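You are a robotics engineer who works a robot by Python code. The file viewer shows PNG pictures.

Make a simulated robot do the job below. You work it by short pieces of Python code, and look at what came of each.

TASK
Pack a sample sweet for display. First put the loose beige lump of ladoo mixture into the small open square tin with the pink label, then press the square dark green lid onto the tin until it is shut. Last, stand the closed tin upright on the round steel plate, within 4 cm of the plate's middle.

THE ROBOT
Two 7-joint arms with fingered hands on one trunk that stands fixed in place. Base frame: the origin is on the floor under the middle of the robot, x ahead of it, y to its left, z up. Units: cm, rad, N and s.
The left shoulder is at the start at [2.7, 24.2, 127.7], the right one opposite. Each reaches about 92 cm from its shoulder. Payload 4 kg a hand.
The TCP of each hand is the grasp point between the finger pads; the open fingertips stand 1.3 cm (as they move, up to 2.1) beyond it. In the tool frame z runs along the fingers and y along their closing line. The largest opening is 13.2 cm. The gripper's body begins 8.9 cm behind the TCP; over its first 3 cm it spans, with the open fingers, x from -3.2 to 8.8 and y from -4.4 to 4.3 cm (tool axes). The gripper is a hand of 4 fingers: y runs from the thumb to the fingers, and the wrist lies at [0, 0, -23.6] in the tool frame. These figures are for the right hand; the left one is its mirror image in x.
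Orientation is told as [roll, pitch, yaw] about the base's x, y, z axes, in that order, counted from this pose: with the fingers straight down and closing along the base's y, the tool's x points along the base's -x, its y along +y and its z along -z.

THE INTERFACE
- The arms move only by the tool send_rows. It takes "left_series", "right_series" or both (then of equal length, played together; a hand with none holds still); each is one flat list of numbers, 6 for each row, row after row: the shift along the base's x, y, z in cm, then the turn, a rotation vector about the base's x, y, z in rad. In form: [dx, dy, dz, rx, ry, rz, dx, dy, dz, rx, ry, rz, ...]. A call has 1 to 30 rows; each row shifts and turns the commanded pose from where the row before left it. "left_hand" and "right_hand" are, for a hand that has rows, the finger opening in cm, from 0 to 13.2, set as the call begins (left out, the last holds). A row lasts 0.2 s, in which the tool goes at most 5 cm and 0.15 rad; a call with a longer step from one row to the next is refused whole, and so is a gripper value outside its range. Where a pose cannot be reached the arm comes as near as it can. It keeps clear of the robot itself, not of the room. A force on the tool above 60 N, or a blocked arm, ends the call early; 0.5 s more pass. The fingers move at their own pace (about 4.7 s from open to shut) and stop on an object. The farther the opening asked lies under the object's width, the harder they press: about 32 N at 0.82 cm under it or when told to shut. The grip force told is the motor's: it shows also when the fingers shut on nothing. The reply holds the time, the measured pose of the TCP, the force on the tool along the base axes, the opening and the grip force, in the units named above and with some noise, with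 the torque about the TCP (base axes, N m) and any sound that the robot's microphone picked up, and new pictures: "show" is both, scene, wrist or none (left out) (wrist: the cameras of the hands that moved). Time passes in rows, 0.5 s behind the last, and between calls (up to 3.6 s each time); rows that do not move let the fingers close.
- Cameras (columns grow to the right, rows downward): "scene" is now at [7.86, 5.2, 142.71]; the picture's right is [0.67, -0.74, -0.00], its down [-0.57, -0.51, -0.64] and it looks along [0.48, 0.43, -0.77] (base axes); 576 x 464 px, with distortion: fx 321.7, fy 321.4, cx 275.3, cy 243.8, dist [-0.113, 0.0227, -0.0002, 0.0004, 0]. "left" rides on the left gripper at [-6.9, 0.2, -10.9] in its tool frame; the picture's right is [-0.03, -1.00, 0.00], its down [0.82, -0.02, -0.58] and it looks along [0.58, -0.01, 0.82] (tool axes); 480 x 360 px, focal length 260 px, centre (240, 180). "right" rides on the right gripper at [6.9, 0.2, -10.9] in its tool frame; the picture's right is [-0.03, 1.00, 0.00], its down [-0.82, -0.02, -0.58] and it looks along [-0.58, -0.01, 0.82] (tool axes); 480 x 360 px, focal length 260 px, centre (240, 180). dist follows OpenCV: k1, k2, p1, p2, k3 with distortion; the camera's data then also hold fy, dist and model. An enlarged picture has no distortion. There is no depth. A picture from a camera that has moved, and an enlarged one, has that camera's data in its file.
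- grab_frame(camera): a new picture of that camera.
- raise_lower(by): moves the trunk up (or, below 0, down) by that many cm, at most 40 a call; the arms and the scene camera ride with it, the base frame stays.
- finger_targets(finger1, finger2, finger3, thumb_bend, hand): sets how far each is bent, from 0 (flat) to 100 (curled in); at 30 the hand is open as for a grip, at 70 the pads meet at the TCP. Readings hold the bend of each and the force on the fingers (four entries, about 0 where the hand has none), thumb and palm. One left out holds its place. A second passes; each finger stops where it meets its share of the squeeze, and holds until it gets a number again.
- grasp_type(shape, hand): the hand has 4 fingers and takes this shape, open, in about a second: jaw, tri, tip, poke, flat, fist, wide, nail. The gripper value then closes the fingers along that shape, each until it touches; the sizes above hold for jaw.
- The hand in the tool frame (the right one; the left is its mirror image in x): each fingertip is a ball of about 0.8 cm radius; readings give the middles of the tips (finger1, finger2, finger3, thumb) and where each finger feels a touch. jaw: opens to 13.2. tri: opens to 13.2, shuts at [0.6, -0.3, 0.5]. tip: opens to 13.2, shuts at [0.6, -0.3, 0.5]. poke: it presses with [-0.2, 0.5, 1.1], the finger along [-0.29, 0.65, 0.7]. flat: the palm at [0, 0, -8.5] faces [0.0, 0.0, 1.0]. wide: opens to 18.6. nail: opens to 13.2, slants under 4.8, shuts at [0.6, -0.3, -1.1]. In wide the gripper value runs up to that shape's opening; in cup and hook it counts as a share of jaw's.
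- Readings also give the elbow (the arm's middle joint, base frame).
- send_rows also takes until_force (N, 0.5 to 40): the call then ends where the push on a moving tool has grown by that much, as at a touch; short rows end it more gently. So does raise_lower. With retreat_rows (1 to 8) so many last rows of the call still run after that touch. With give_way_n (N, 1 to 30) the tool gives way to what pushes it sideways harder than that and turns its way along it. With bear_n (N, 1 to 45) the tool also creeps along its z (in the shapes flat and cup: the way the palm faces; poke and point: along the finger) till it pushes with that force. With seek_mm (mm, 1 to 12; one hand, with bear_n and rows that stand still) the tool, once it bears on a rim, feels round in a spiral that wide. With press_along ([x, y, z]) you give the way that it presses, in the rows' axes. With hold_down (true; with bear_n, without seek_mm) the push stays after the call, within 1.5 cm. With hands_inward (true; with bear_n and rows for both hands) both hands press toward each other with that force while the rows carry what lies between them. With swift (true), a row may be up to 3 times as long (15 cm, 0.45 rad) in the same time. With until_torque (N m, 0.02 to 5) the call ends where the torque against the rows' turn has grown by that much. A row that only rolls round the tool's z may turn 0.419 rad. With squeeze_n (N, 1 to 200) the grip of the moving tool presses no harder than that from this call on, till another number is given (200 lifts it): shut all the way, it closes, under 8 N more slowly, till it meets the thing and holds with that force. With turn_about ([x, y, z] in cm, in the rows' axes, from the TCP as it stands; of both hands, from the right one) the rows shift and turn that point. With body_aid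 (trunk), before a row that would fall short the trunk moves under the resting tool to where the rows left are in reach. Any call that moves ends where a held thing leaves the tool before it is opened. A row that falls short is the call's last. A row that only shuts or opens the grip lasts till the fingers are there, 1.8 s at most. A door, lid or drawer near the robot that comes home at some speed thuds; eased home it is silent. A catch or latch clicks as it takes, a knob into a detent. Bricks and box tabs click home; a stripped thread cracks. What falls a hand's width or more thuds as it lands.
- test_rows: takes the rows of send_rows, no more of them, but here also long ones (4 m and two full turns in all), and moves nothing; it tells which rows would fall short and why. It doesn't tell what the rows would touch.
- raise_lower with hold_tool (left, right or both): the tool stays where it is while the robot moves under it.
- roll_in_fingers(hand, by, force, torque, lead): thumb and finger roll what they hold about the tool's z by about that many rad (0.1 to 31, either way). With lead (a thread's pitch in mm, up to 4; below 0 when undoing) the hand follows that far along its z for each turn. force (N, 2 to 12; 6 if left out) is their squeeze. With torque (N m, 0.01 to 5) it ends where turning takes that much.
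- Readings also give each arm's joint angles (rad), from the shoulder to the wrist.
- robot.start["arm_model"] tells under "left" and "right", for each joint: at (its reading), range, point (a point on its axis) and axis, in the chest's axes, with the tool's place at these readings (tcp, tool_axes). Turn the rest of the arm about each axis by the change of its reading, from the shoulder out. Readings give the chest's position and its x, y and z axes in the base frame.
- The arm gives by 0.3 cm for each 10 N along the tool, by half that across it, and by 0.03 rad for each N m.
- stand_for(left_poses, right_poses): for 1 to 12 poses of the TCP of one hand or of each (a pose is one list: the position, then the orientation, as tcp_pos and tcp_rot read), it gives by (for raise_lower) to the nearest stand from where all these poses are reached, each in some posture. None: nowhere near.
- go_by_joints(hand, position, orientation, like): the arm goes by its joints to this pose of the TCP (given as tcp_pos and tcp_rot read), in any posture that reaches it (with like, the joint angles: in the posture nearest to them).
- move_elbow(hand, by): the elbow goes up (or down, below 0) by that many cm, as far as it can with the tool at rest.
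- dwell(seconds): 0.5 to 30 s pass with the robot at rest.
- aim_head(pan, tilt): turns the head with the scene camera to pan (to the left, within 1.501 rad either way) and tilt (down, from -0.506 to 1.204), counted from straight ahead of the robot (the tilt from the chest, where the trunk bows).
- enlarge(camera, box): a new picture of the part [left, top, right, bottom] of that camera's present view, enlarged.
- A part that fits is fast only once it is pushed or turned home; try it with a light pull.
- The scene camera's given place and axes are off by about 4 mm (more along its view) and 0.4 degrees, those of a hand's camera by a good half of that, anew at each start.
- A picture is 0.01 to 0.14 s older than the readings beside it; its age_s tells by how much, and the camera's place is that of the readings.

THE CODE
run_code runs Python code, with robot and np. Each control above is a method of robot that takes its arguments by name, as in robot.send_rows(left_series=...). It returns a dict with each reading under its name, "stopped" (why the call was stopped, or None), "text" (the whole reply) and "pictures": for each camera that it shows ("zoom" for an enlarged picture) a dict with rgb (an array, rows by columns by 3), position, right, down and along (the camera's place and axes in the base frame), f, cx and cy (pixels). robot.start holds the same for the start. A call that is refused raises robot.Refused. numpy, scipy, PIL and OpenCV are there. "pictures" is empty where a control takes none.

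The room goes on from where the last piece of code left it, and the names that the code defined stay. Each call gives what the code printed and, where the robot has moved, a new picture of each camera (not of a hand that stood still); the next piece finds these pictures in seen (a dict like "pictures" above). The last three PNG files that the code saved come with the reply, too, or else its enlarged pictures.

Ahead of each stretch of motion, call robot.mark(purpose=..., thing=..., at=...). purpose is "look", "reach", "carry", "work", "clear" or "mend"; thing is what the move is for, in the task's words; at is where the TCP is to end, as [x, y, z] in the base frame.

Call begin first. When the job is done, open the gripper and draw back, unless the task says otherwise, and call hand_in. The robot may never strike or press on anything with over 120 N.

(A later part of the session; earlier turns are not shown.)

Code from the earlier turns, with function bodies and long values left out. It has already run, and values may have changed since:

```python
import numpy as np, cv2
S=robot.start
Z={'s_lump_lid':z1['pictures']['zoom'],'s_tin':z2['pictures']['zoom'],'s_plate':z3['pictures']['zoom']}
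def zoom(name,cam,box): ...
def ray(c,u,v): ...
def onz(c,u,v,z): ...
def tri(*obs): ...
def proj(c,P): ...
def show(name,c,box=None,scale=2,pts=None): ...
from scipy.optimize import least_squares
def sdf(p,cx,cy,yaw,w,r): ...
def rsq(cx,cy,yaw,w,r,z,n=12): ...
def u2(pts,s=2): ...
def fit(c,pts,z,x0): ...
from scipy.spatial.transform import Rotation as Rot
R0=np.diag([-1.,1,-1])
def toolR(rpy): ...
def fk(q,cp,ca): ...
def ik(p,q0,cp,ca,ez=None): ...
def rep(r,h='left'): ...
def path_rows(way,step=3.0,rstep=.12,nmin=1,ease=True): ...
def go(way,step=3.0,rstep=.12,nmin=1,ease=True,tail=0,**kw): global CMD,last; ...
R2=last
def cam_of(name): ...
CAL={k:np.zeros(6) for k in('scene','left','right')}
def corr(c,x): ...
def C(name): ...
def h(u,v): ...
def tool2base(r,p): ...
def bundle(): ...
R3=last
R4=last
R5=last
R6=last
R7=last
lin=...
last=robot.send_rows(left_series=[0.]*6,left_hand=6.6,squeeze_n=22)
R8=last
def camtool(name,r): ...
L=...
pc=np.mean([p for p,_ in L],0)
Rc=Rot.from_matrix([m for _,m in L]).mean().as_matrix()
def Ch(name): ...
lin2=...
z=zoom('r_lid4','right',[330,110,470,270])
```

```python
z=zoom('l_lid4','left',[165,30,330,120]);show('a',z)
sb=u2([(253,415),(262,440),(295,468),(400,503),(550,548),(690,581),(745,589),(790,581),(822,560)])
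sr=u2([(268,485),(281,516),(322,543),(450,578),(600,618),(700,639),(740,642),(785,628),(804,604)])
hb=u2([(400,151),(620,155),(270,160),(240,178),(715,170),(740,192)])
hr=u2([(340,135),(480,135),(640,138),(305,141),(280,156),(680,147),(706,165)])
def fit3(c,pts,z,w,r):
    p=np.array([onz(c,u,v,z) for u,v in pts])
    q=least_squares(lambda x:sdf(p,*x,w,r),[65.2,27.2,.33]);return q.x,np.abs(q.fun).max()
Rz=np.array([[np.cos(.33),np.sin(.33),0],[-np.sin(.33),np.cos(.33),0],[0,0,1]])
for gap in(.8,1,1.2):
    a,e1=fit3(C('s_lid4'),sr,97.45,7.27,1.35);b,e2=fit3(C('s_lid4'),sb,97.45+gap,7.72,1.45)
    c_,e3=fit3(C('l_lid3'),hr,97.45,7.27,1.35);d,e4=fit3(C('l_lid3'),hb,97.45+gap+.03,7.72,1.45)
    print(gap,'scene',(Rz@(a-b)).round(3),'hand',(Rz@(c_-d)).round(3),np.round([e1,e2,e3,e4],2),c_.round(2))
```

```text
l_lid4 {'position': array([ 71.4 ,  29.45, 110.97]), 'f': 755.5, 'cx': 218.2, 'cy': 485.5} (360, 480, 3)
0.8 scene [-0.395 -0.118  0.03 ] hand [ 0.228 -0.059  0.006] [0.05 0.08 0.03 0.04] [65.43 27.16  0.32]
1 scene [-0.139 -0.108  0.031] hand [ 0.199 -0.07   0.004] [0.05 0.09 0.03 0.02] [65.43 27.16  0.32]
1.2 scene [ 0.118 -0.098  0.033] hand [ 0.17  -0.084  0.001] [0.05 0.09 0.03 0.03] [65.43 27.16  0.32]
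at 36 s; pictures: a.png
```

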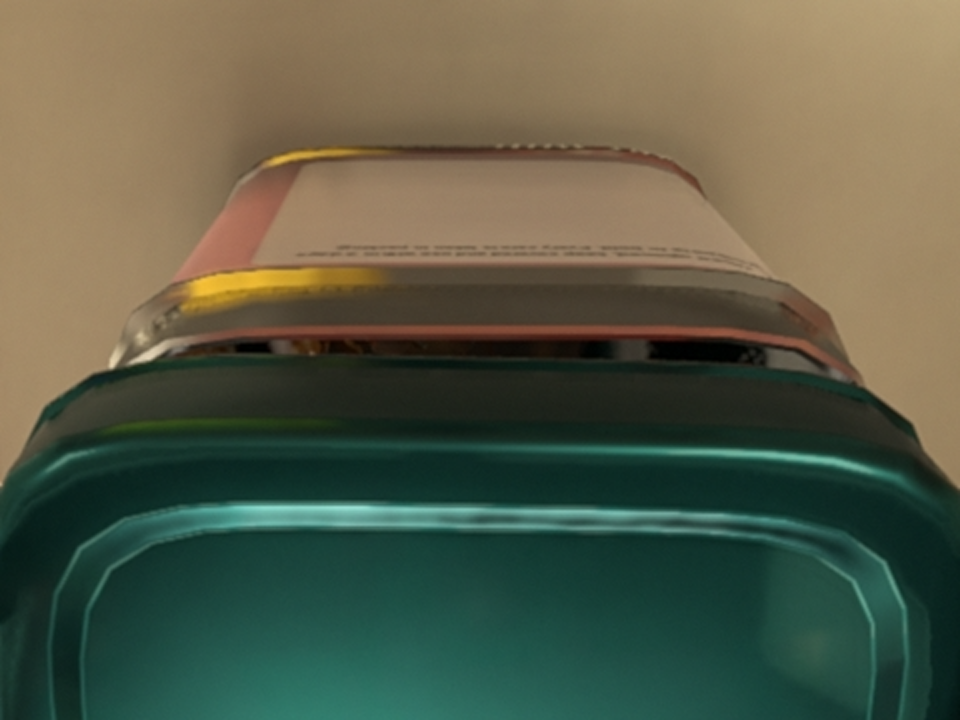

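```python
from scipy.ndimage import map_coordinates,gaussian_filter
def line(name,p,q,mode,w=4):
    "p,q in 2x px; mode: +1/-1 gradient sign downward, 0 bright ridge"
    g=gaussian_filter(Z[name]['rgb'].astype(float).sum(2),.7)
    p=np.array(h(*p));q=np.array(h(*q));P=[]
    s=np.arange(-w,w+.01,.1)
    for t in np.linspace(0,1,60):
        m=p+(q-p)*t;v=map_coordinates(g,[m[1]+s,np.full(len(s),m[0])],order=3)
        v=v if mode==0 else mode*np.gradient(v)
        P.append([m[0],m[1]+s[v.argmax()]])
    P=np.array(P);r=least_squares(lambda x:P[:,1]-x[0]*P[:,0]-x[1],np.polyfit(P[:,0],P[:,1],1),loss='cauchy',f_scale=.3)
    k,b=r.x;c=C(name)
    n=np.cross(ray(c,p[0],k*p[0]+b)[1],ray(c,q[0],k*q[0]+b)[1])
    print(name,'slope',round(k,4),'med',np.median(abs(r.fun)).round(2));return n/np.linalg.norm(n)
def dirn(N):
    d=np.linalg.svd(np.array(N))[2][-1];d*=np.sign(d[1]);return 'yaw',round(np.arctan2(-d[0],d[1]),4),'roll',round(np.arcsin(d[2]),4),(np.array(N)@d).round(4)
NL=[line('s_lid4',(340,360),(690,466),0),line('s_lid4',(370,494),(690,582),1),line('l_lid4',(240,502),(720,512),1),line('l_lid3',(350,655),(620,659),1)]
print('lid',dirn(NL))
NT=[line('s_lid4',(545,601),(695,637),-1),line('s_tin6',(535,91),(775,149),1),line('l_lid4',(260,325),(720,329),1,3),line('l_lid4',(260,340),(720,343),-1,3)]
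print('tin',dirn(NT))
for a,b in(((632,512),(767,336)),((489,574),(590,345)),((657,466),(795,307)),((686,321),(836,218)),((413,572),(508,323)),((488,460),(617,256))):
    p,e=tri((C('l_lid3'),*h(*a)),(C('s_lid4'),*h(*b)));print((Rz@(p-[65.2,27.2,0])).round(2),e)
```

```text
s_lid4 slope 0.2712 med 0.27
s_lid4 slope 0.2696 med 0.12
l_lid4 slope 0.0165 med 0.14
l_lid3 slope 0.0071 med 0.12
lid ('yaw', np.float64(0.316), 'roll', np.float64(0.0105), array([ 0.0032, -0.0034,  0.0005, -0.0005]))
s_lid4 slope 0.2454 med 0.13
s_tin6 slope 0.2431 med 0.18
l_lid4 slope 0.0002 med 0.07
l_lid4 slope 0.002 med 0.25
tin ('yaw', np.float64(0.335), 'roll', np.float64(-0.003), array([-0.0068,  0.0066, -0.0006,  0.001 ]))
[ -0.84  -2.18 100.2 ] [0.1, 0.1]
[-2.0200e+00 -8.0000e-02  1.0024e+02] [0.08, 0.08]
[-4.0000e-02 -2.4300e+00  1.0019e+02] [0.12, 0.12]
[  2.17  -2.55 100.16] [0.1, 0.1]
[ -2.     1.05 100.24] [0.03, 0.03]
[ 6.0000e-02 -2.0000e-02  1.0021e+02] [0.08, 0.08]
at 36 s; pictures: none, as the robot has not moved
```

```python
robot.mark(purpose='work',thing='dark green lid',at=[65.1,27.12,97.0])
go([[65.10,27.12,99.5,-.011,0,.329],[65.10,27.12,99.1,-.011,0,.329],[65.10,27.12,96.9,-.011,0,.329]],step=.25,rstep=.01,ease=False,until_force=6)
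z=zoom('l_lid5','left',[125,30,365,240]);show('a',z)
z=zoom('s_lid5','scene',[342,150,408,205]);show('c',z)
```

```text
stopped: stopped in row 13 (left hand): the force on the tool changed by as much as was asked; the commanded pose now lies on the row's line, as far along as the tool got | t 39.0
  tcp_pos [65.23, 26.93, 97.56]
  tcp_rot [-0.013, -0.002, 0.329]
  force [-0.5, -0.1, 2.2]
  wrist_torque [0.05, 0.0, 0.01]
  grip_width 7.43
  grip_force 22.2
  bend [47.0, 48.0, 48.0, 48.0]
  finger forces [18.5, 17.5, 17.7, 0.0, 18.6, 0.0]
  fingertips [[-1.8, 4.64, 0.6], [1.79, 4.39, 0.56], [1.8, -4.52, 0.55], [-1.92, -4.53, 0.51]]
  joint angles [1.424, 0.525, -1.414, 1.002, -1.726, 1.538, -0.773]
  * left_touch [[-1.87, 4.1, 0.56], [1.65, 4.02, 0.53], [1.68, -4.04, 0.45], [-1.99, -4.14, 0.48]]
  * left joints allow a turn about the tool's z of [2.094, -3.84]
  * stopped in row 13 (left hand) the force on the tool changed by as much as was asked; the commanded pose now lies on the row's line, as far along as the tool got
l_lid5 {'position': array([ 71.53,  29.68, 108.29]), 'f': 445.2, 'cx': 231.4, 'cy': 257.1} (360, 480, 3)
s_lid5 {'position': array([  7.87,   5.18, 142.61]), 'f': 2579.4, 'cx': -528.7, 'cy': 774.1} (461, 576, 3)
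at 39 s; pictures: scene, left, a.png, c.png
```

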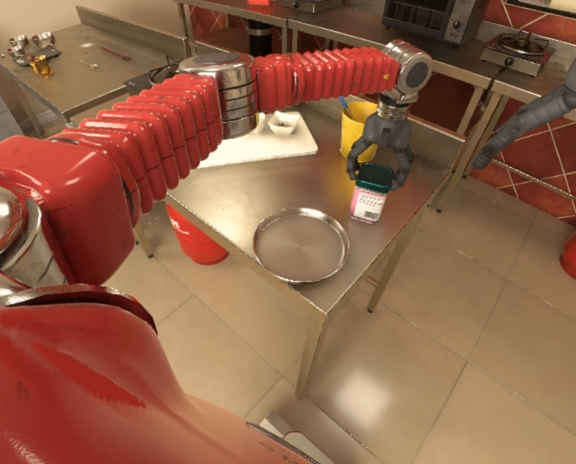

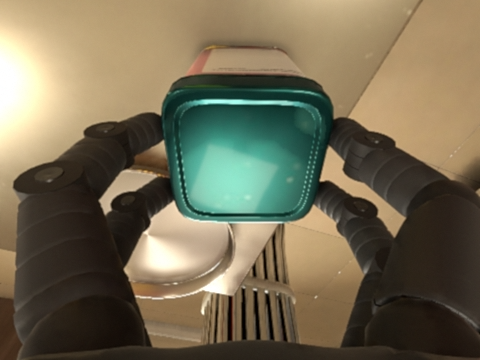

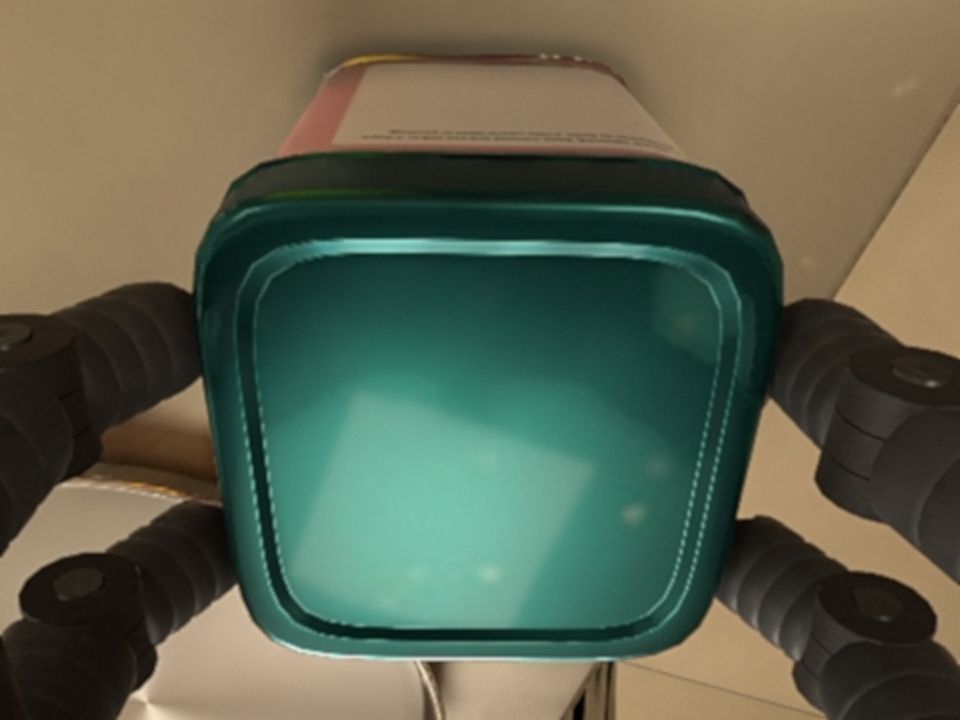

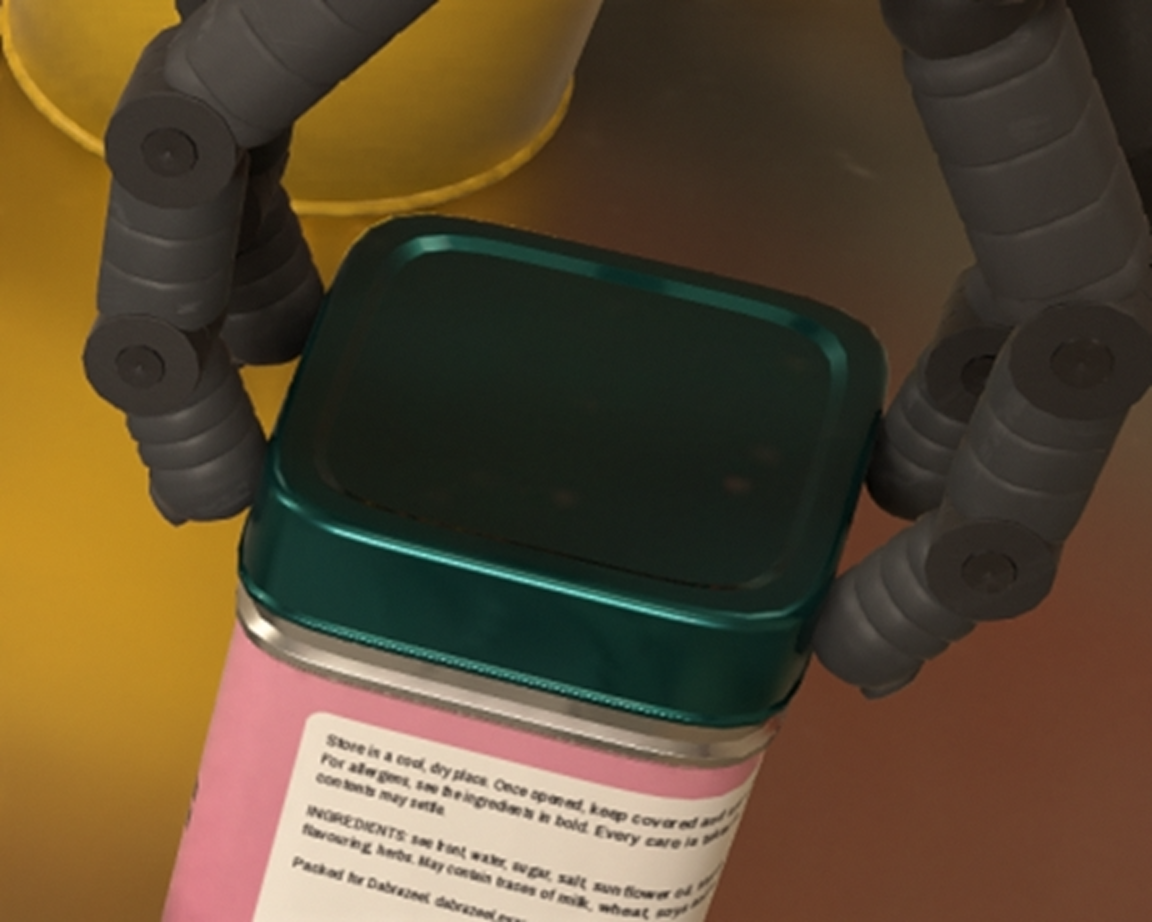

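```python
last=robot.send_rows(left_series=[0,0,-.18,0,0,0]*10+[0.]*12,until_force=36,left_hand=6.4,squeeze_n=32);rep(last)
z=zoom('l_lid6','left',[125,30,365,240]);show('a',z)
z=zoom('s_lid6','scene',[342,150,408,205]);show('c',z)
```

```text
stopped: None | t 41.5
  tcp_pos [65.22, 27.0, 97.29]
  tcp_rot [-0.014, -0.01, 0.333]
  force [-4.0, -0.1, 25.2]
  wrist_torque [0.18, 0.07, -0.04]
  grip_width 7.27
  grip_force 32.2
  bend [47.0, 48.0, 48.0, 48.0]
  finger forces [29.2, 27.9, 27.9, 0.0, 28.1, 0.0]
  fingertips [[-1.79, 4.6, 0.48], [1.79, 4.39, 0.56], [1.77, -4.44, 0.51], [-1.92, -4.53, 0.51]]
  joint angles [1.419, 0.52, -1.415, 0.991, -1.731, 1.527, -0.778]
  * left_mean force [-2.18, -0.14, 24.8]
  * left_touch [[-1.78, 4.15, 0.45], [1.69, 4.05, 0.53], [1.74, -3.98, 0.53], [-1.9, -4.09, 0.52]]
  * right_mean force [0.1, -0.24, 0.19]
  * left joints allow a turn about the tool's z of [2.094, -3.84]
  * heard snap
l_lid6 {'position': array([ 71.45,  29.56, 108.16]), 'f': 445.2, 'cx': 231.4, 'cy': 257.1} (360, 480, 3)
s_lid6 {'position': array([  7.54,   5.08, 142.65]), 'f': 2579.4, 'cx': -528.7, 'cy': 774.1} (461, 576, 3)
at 42 s; pictures: scene, a.png, c.png
```

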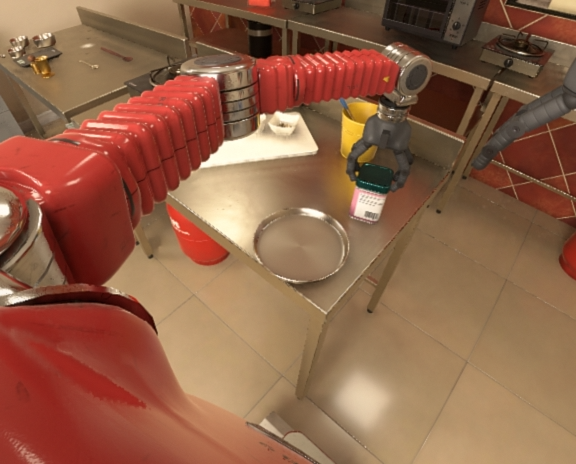

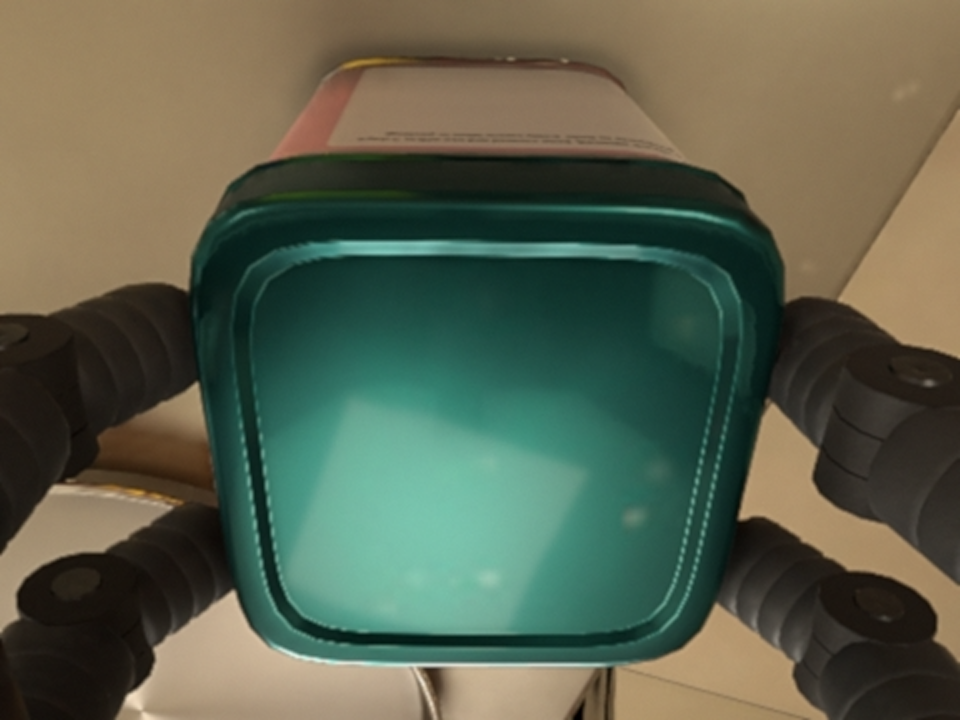

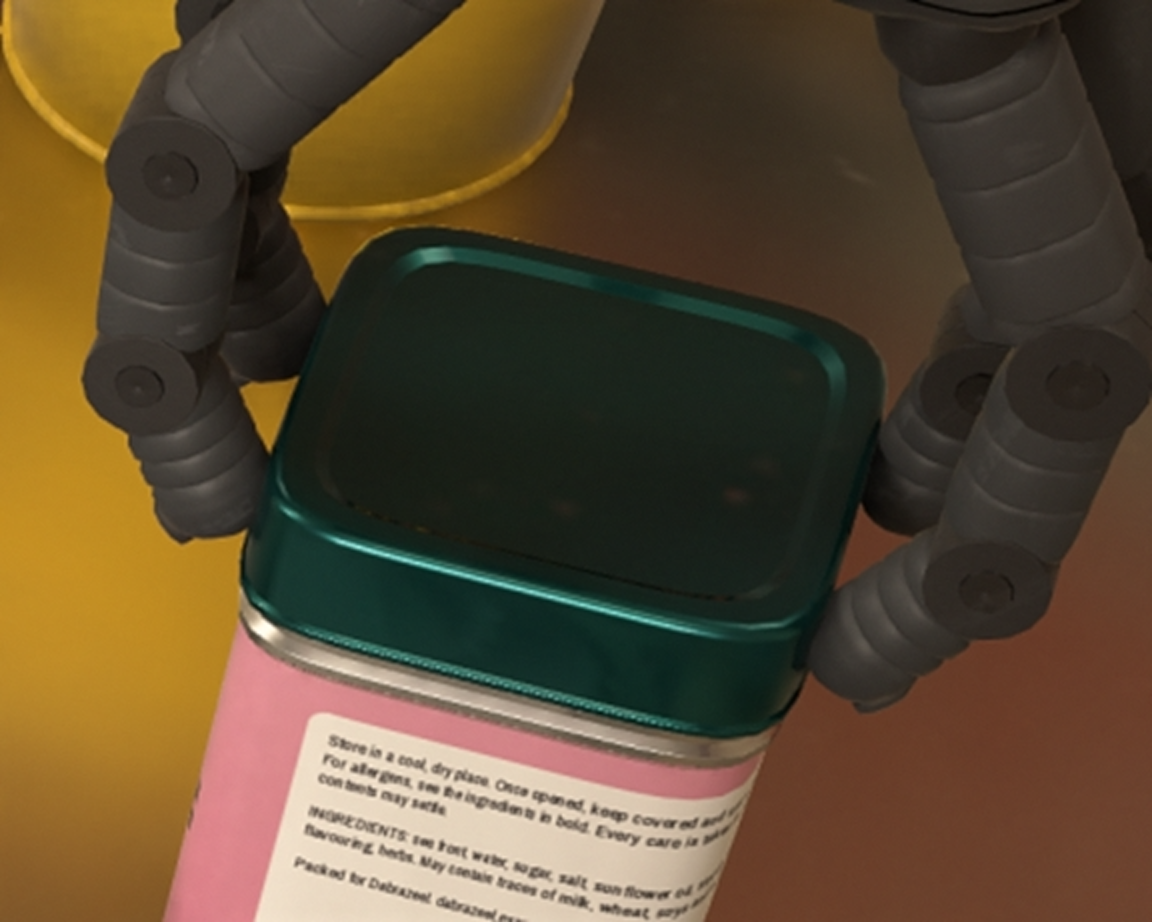

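```python
robot.mark(purpose='work',thing='dark green lid',at=[65.2,27.0,98.6])
last=robot.send_rows(left_series=[0,0,.45,0,0,0]*6+[0.]*12);rep(last)
z=zoom('s_lid7','scene',[342,150,408,205]);show('c',z)
z=zoom('s_tin7','scene',[335,155,415,232]);show('a',z)
```

```text
stopped: None | t 43.2
  tcp_pos [65.22, 27.11, 98.42]
  tcp_rot [-0.012, -0.002, 0.331]
  force [-0.3, -0.1, -3.0]
  wrist_torque [0.02, 0.02, 0.03]
  grip_width 7.29
  grip_force 32.0
  bend [47.0, 48.0, 48.0, 48.0]
  finger forces [29.0, 27.5, 28.3, 0.0, 28.3, 0.0]
  fingertips [[-1.79, 4.6, 0.48], [1.79, 4.39, 0.56], [1.77, -4.44, 0.51], [-1.92, -4.53, 0.51]]
  joint angles [1.438, 0.529, -1.41, 1.009, -1.721, 1.553, -0.77]
  * left_mean force [-0.2, 0.39, -2.52]
  * left_touch [[-1.75, 4.1, 0.46], [1.68, 4.0, 0.51], [1.67, -4.01, 0.5], [-1.9, -4.15, 0.55]]
  * right_mean force [0.21, -0.14, -0.04]
  * left joints allow a turn about the tool's z of [2.094, -3.84]
s_lid7 {'position': array([  7.96,   5.2 , 142.61]), 'f': 2579.4, 'cx': -528.7, 'cy': 774.1} (461, 576, 3)
s_tin7 {'position': array([  7.96,   5.2 , 142.61]), 'f': 1858.6, 'cx': -300.8, 'cy': 529.0} (461, 576, 3)
at 43 s; pictures: scene, right, left, c.png, a.png
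```

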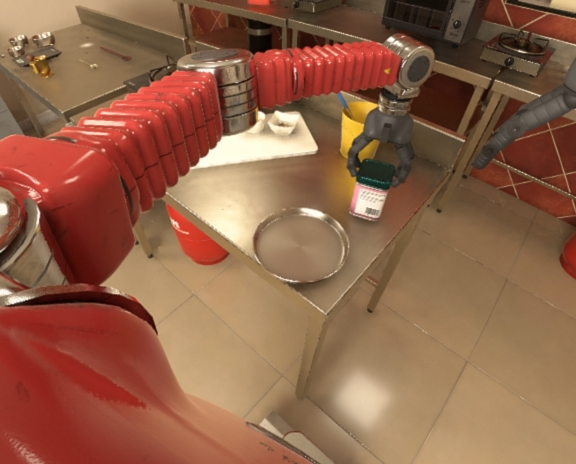

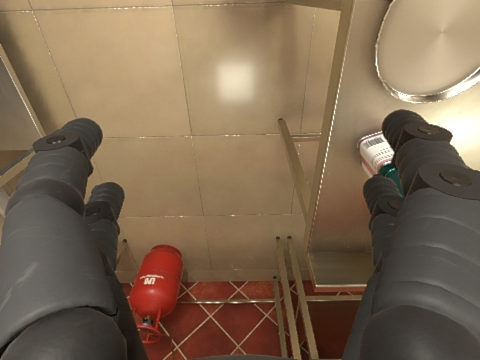

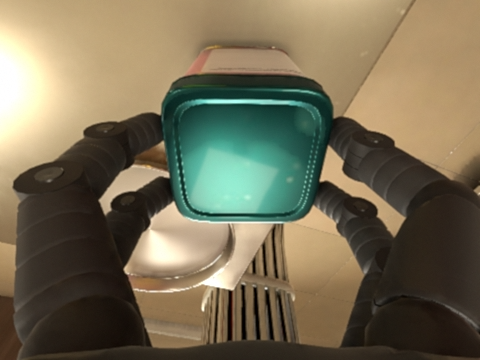

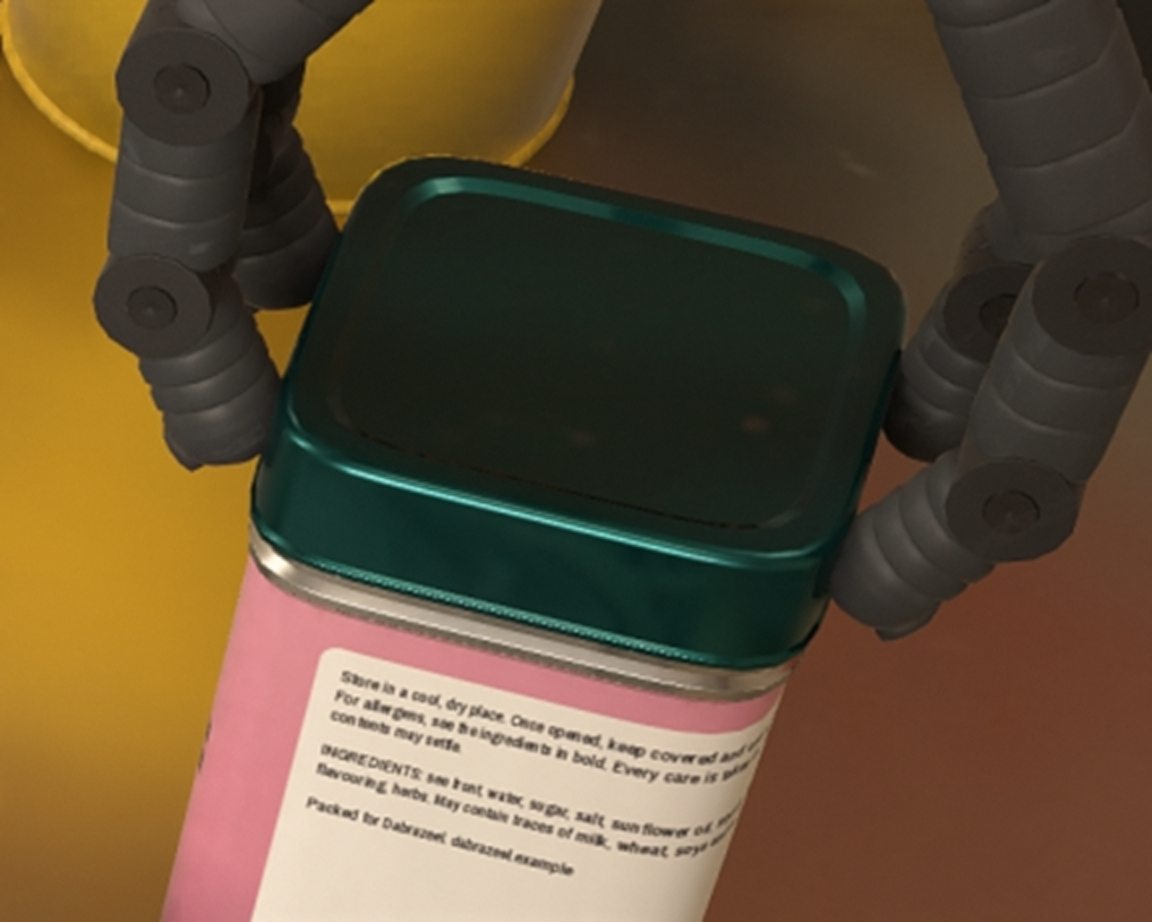

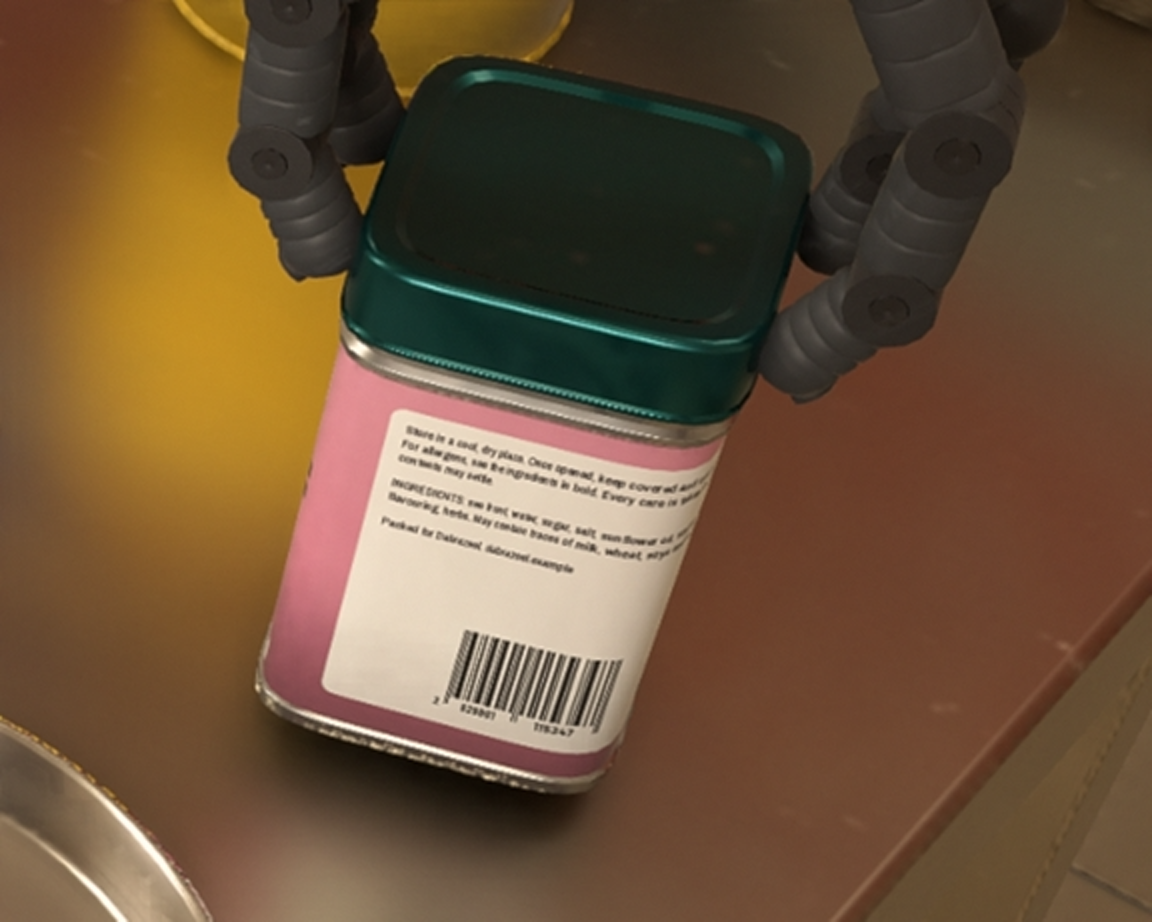

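```python
CMD=np.array([65.2,27.07,98.42,-.011,0,.33])
robot.mark(purpose='carry',thing='closed tin',at=[45.2,31.85,97.5])
go([[64.8,27.15,102.8,-.011,0,.33],[45.2,31.85,102.8,-.011,0,.33],[45.2,31.85,98.7,-.011,0,.33]],step=2.0)
if not last['stopped']:
    go([[45.2,31.85,96.9,-.011,0,.33]],step=.25,ease=False,until_force=4.5)
z=zoom('s_fin','scene',[235,165,375,295]);show('a',z)
```

```text
stopped: None | t 46.9
  tcp_pos [45.01, 31.89, 98.76]
  tcp_rot [-0.012, 0.0, 0.331]
  force [0.9, -0.3, -3.3]
  wrist_torque [0.0, 0.0, -0.02]
  grip_width 7.29
  grip_force 31.6
  bend [47.0, 48.0, 48.0, 48.0]
  finger forces [29.1, 27.5, 28.1, 0.0, 28.3, 0.1]
  fingertips [[-1.79, 4.6, 0.48], [1.79, 4.39, 0.56], [1.77, -4.44, 0.51], [-1.92, -4.53, 0.51]]
  joint angles [1.318, 1.105, -1.374, 1.953, -1.702, 1.555, -0.405]
  * left_touch [[-1.83, 4.14, 0.5], [1.69, 3.98, 0.47], [1.65, -3.98, 0.47], [-1.92, -4.1, 0.55]]
  * left joints allow a turn about the tool's z of [2.618, -3.316]
stopped: stopped in row 7 (left hand): the force on the tool changed by as much as was asked; the commanded pose now lies on the row's line, as far along as the tool got | t 48.9
  tcp_pos [45.0, 31.87, 97.76]
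  tcp_rot [-0.012, -0.003, 0.331]
  force [0.4, 0.5, -0.5]
  wrist_torque [0.04, -0.01, -0.02]
  grip_width 7.29
  grip_force 31.8
  bend [47.0, 48.0, 48.0, 48.0]
  finger forces [29.1, 27.4, 28.3, 0.0, 28.4, 0.1]
  fingertips [[-1.79, 4.6, 0.48], [1.79, 4.39, 0.56], [1.77, -4.44, 0.51], [-1.92, -4.53, 0.51]]
  joint angles [1.3, 1.101, -1.381, 1.951, -1.719, 1.538, -0.401]
  * left_touch [[-1.81, 4.0, 0.51], [1.66, 4.02, 0.46], [1.74, -4.02, 0.48], [-1.93, -4.16, 0.48]]
  * left joints allow a turn about the tool's z of [2.618, -3.316]
  * stopped in row 7 (left hand) the force on the tool changed by as much as was asked; the commanded pose now lies on the row's line, as far along as the tool got
s_fin {'position': array([  7.88,   5.19, 142.61]), 'f': 1121.0, 'cx': 182.0, 'cy': 279.5} (461, 576, 3)
at 49 s; pictures: scene, left, a.png
```

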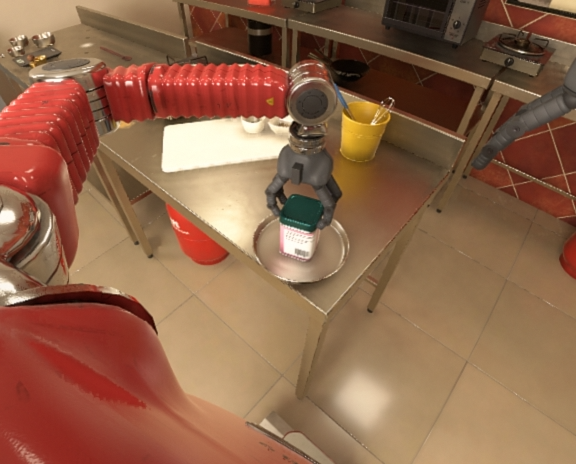

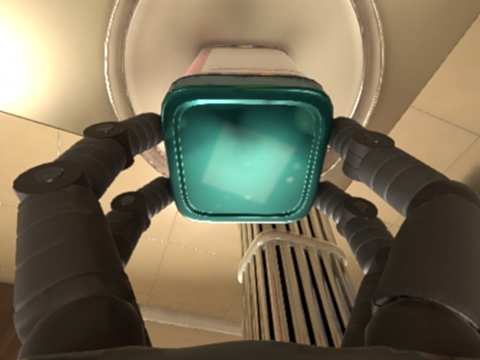

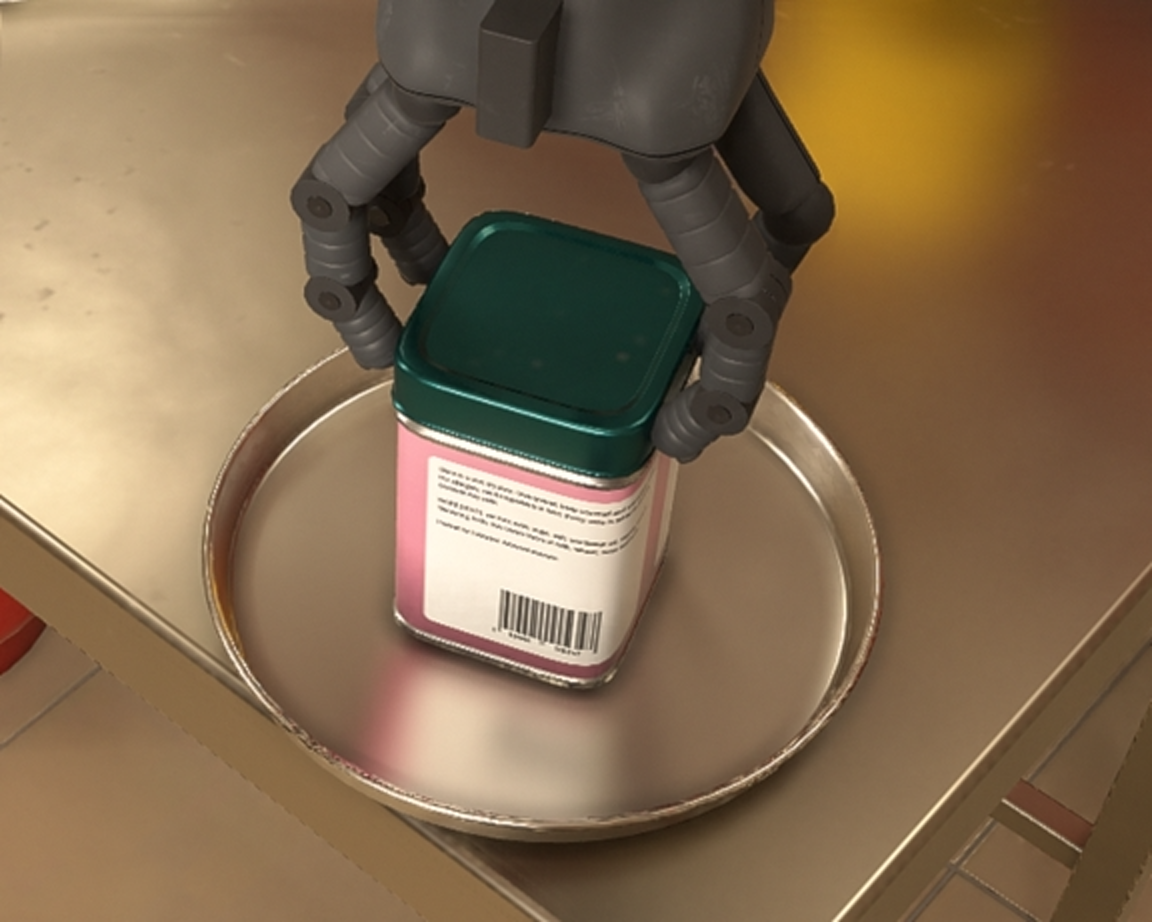

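```python
robot.mark(purpose='clear',thing='closed tin',at=[44.5,35,114])
last=robot.send_rows(left_series=[0.]*6,left_hand=10.5);print(last['left_grip_width'],last['left_finger forces'])
go([[45.0,31.9,106,0,0,.33],[44.5,35,114,0,0,.33]],step=3,left_hand=12)
z=zoom('s_fin2','scene',[235,175,375,295]);show('a',z,pts=proj(C('s_fin2'),np.r_[rsq(45.44,31.91,.333,7.4,1.4,86.35),rsq(45.44,31.91,.333,7.5,1.4,98.1)]))
z=zoom('s_fin3','scene',[270,188,334,242]);show('b',z)
```

```text
10.3 [0.0, 0.0, 0.1, 0.0, 0.0, 0.0]
stopped: None | t 52.4
  tcp_pos [44.51, 35.1, 114.19]
  tcp_rot [-0.001, 0.006, 0.33]
  force [0.2, 0.6, 0.0]
  wrist_torque [0.01, 0.01, 0.03]
  grip_width 11.91
  grip_force 0.0
  bend [33.0, 34.0, 34.0, 34.0]
  finger forces [0.1, 0.0, 0.0, 0.0, 0.0, 0.0]
  fingertips [[-1.77, 6.82, 0.47], [1.83, 6.78, 0.58], [1.75, -6.76, 0.48], [-1.81, -6.82, 0.44]]
  joint angles [1.546, 1.126, -1.204, 1.906, -1.48, 1.883, -0.449]
  * left joints allow a turn about the tool's z of [2.443, -3.316]
s_fin2 {'position': array([  7.89,   5.19, 142.62]), 'f': 1215.3, 'cx': 173.3, 'cy': 264.3} (461, 576, 3)
s_fin3 {'position': array([  7.89,   5.19, 142.62]), 'f': 2723.0, 'cx': 60.0, 'cy': 475.6} (461, 576, 3)
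at 52 s; pictures: scene, left, a.png, b.png
```

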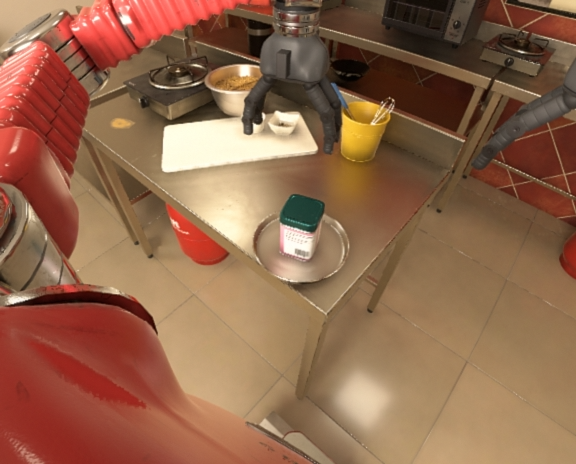

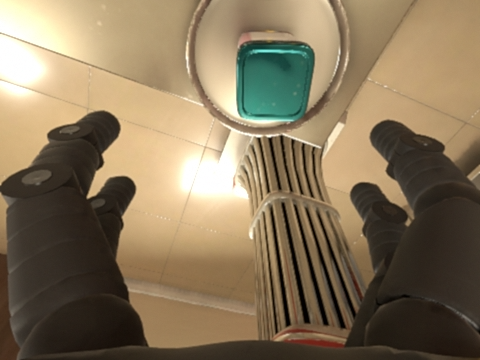

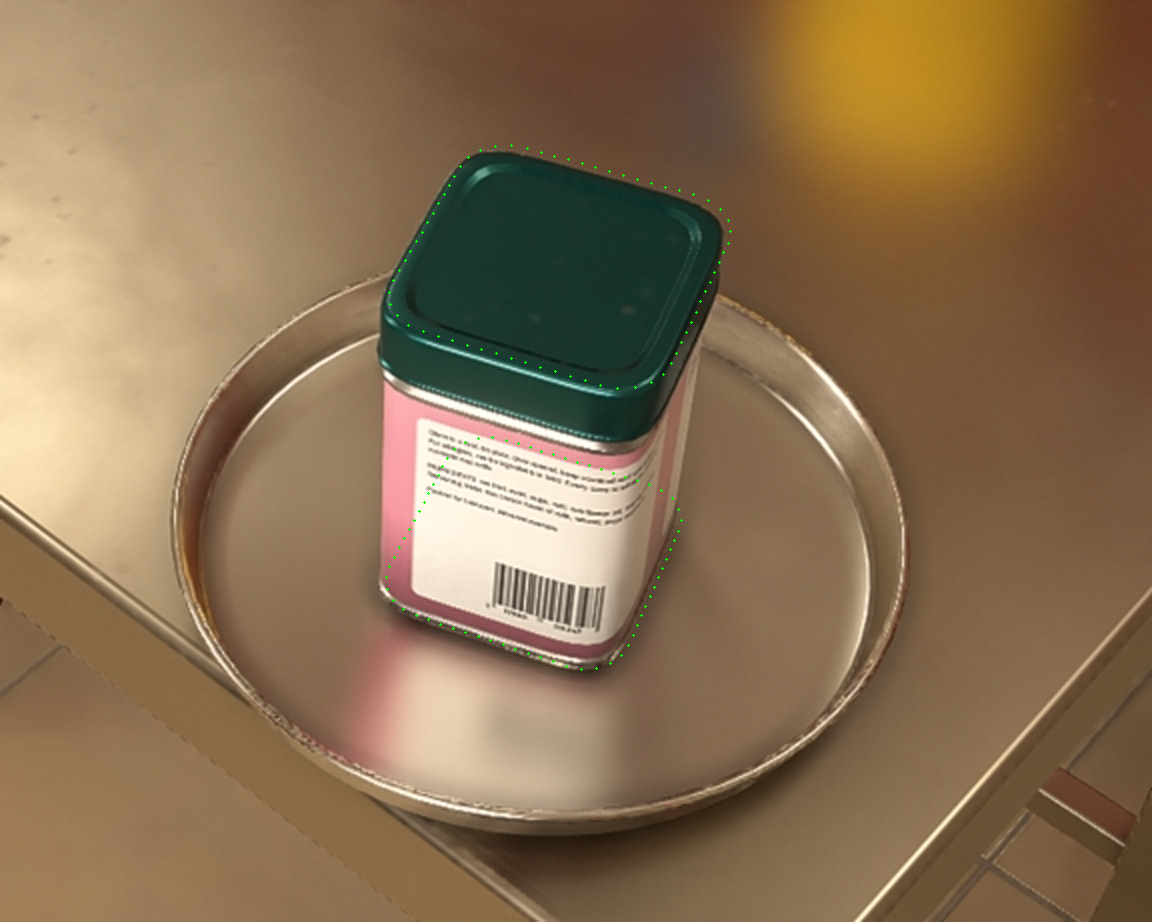

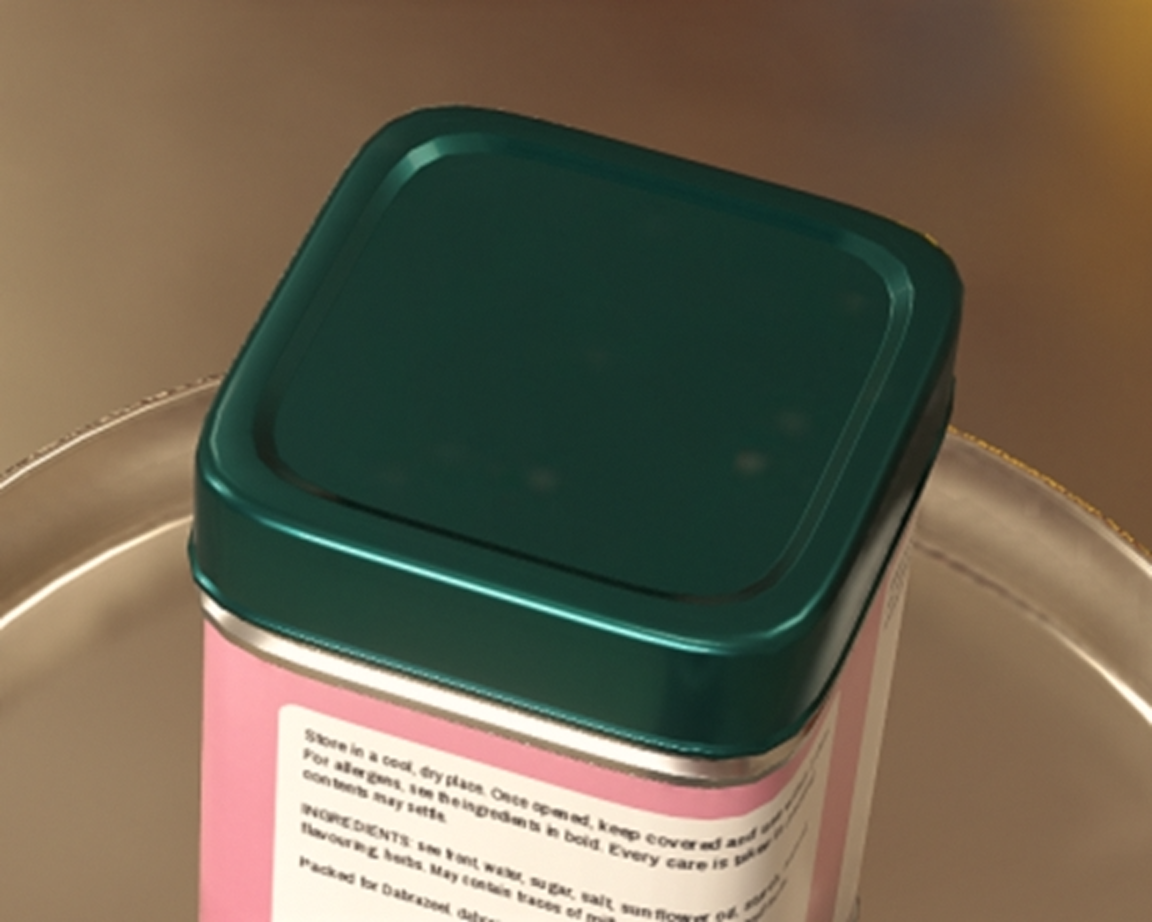

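Request:
hand_in()

```text
Handed in.
```

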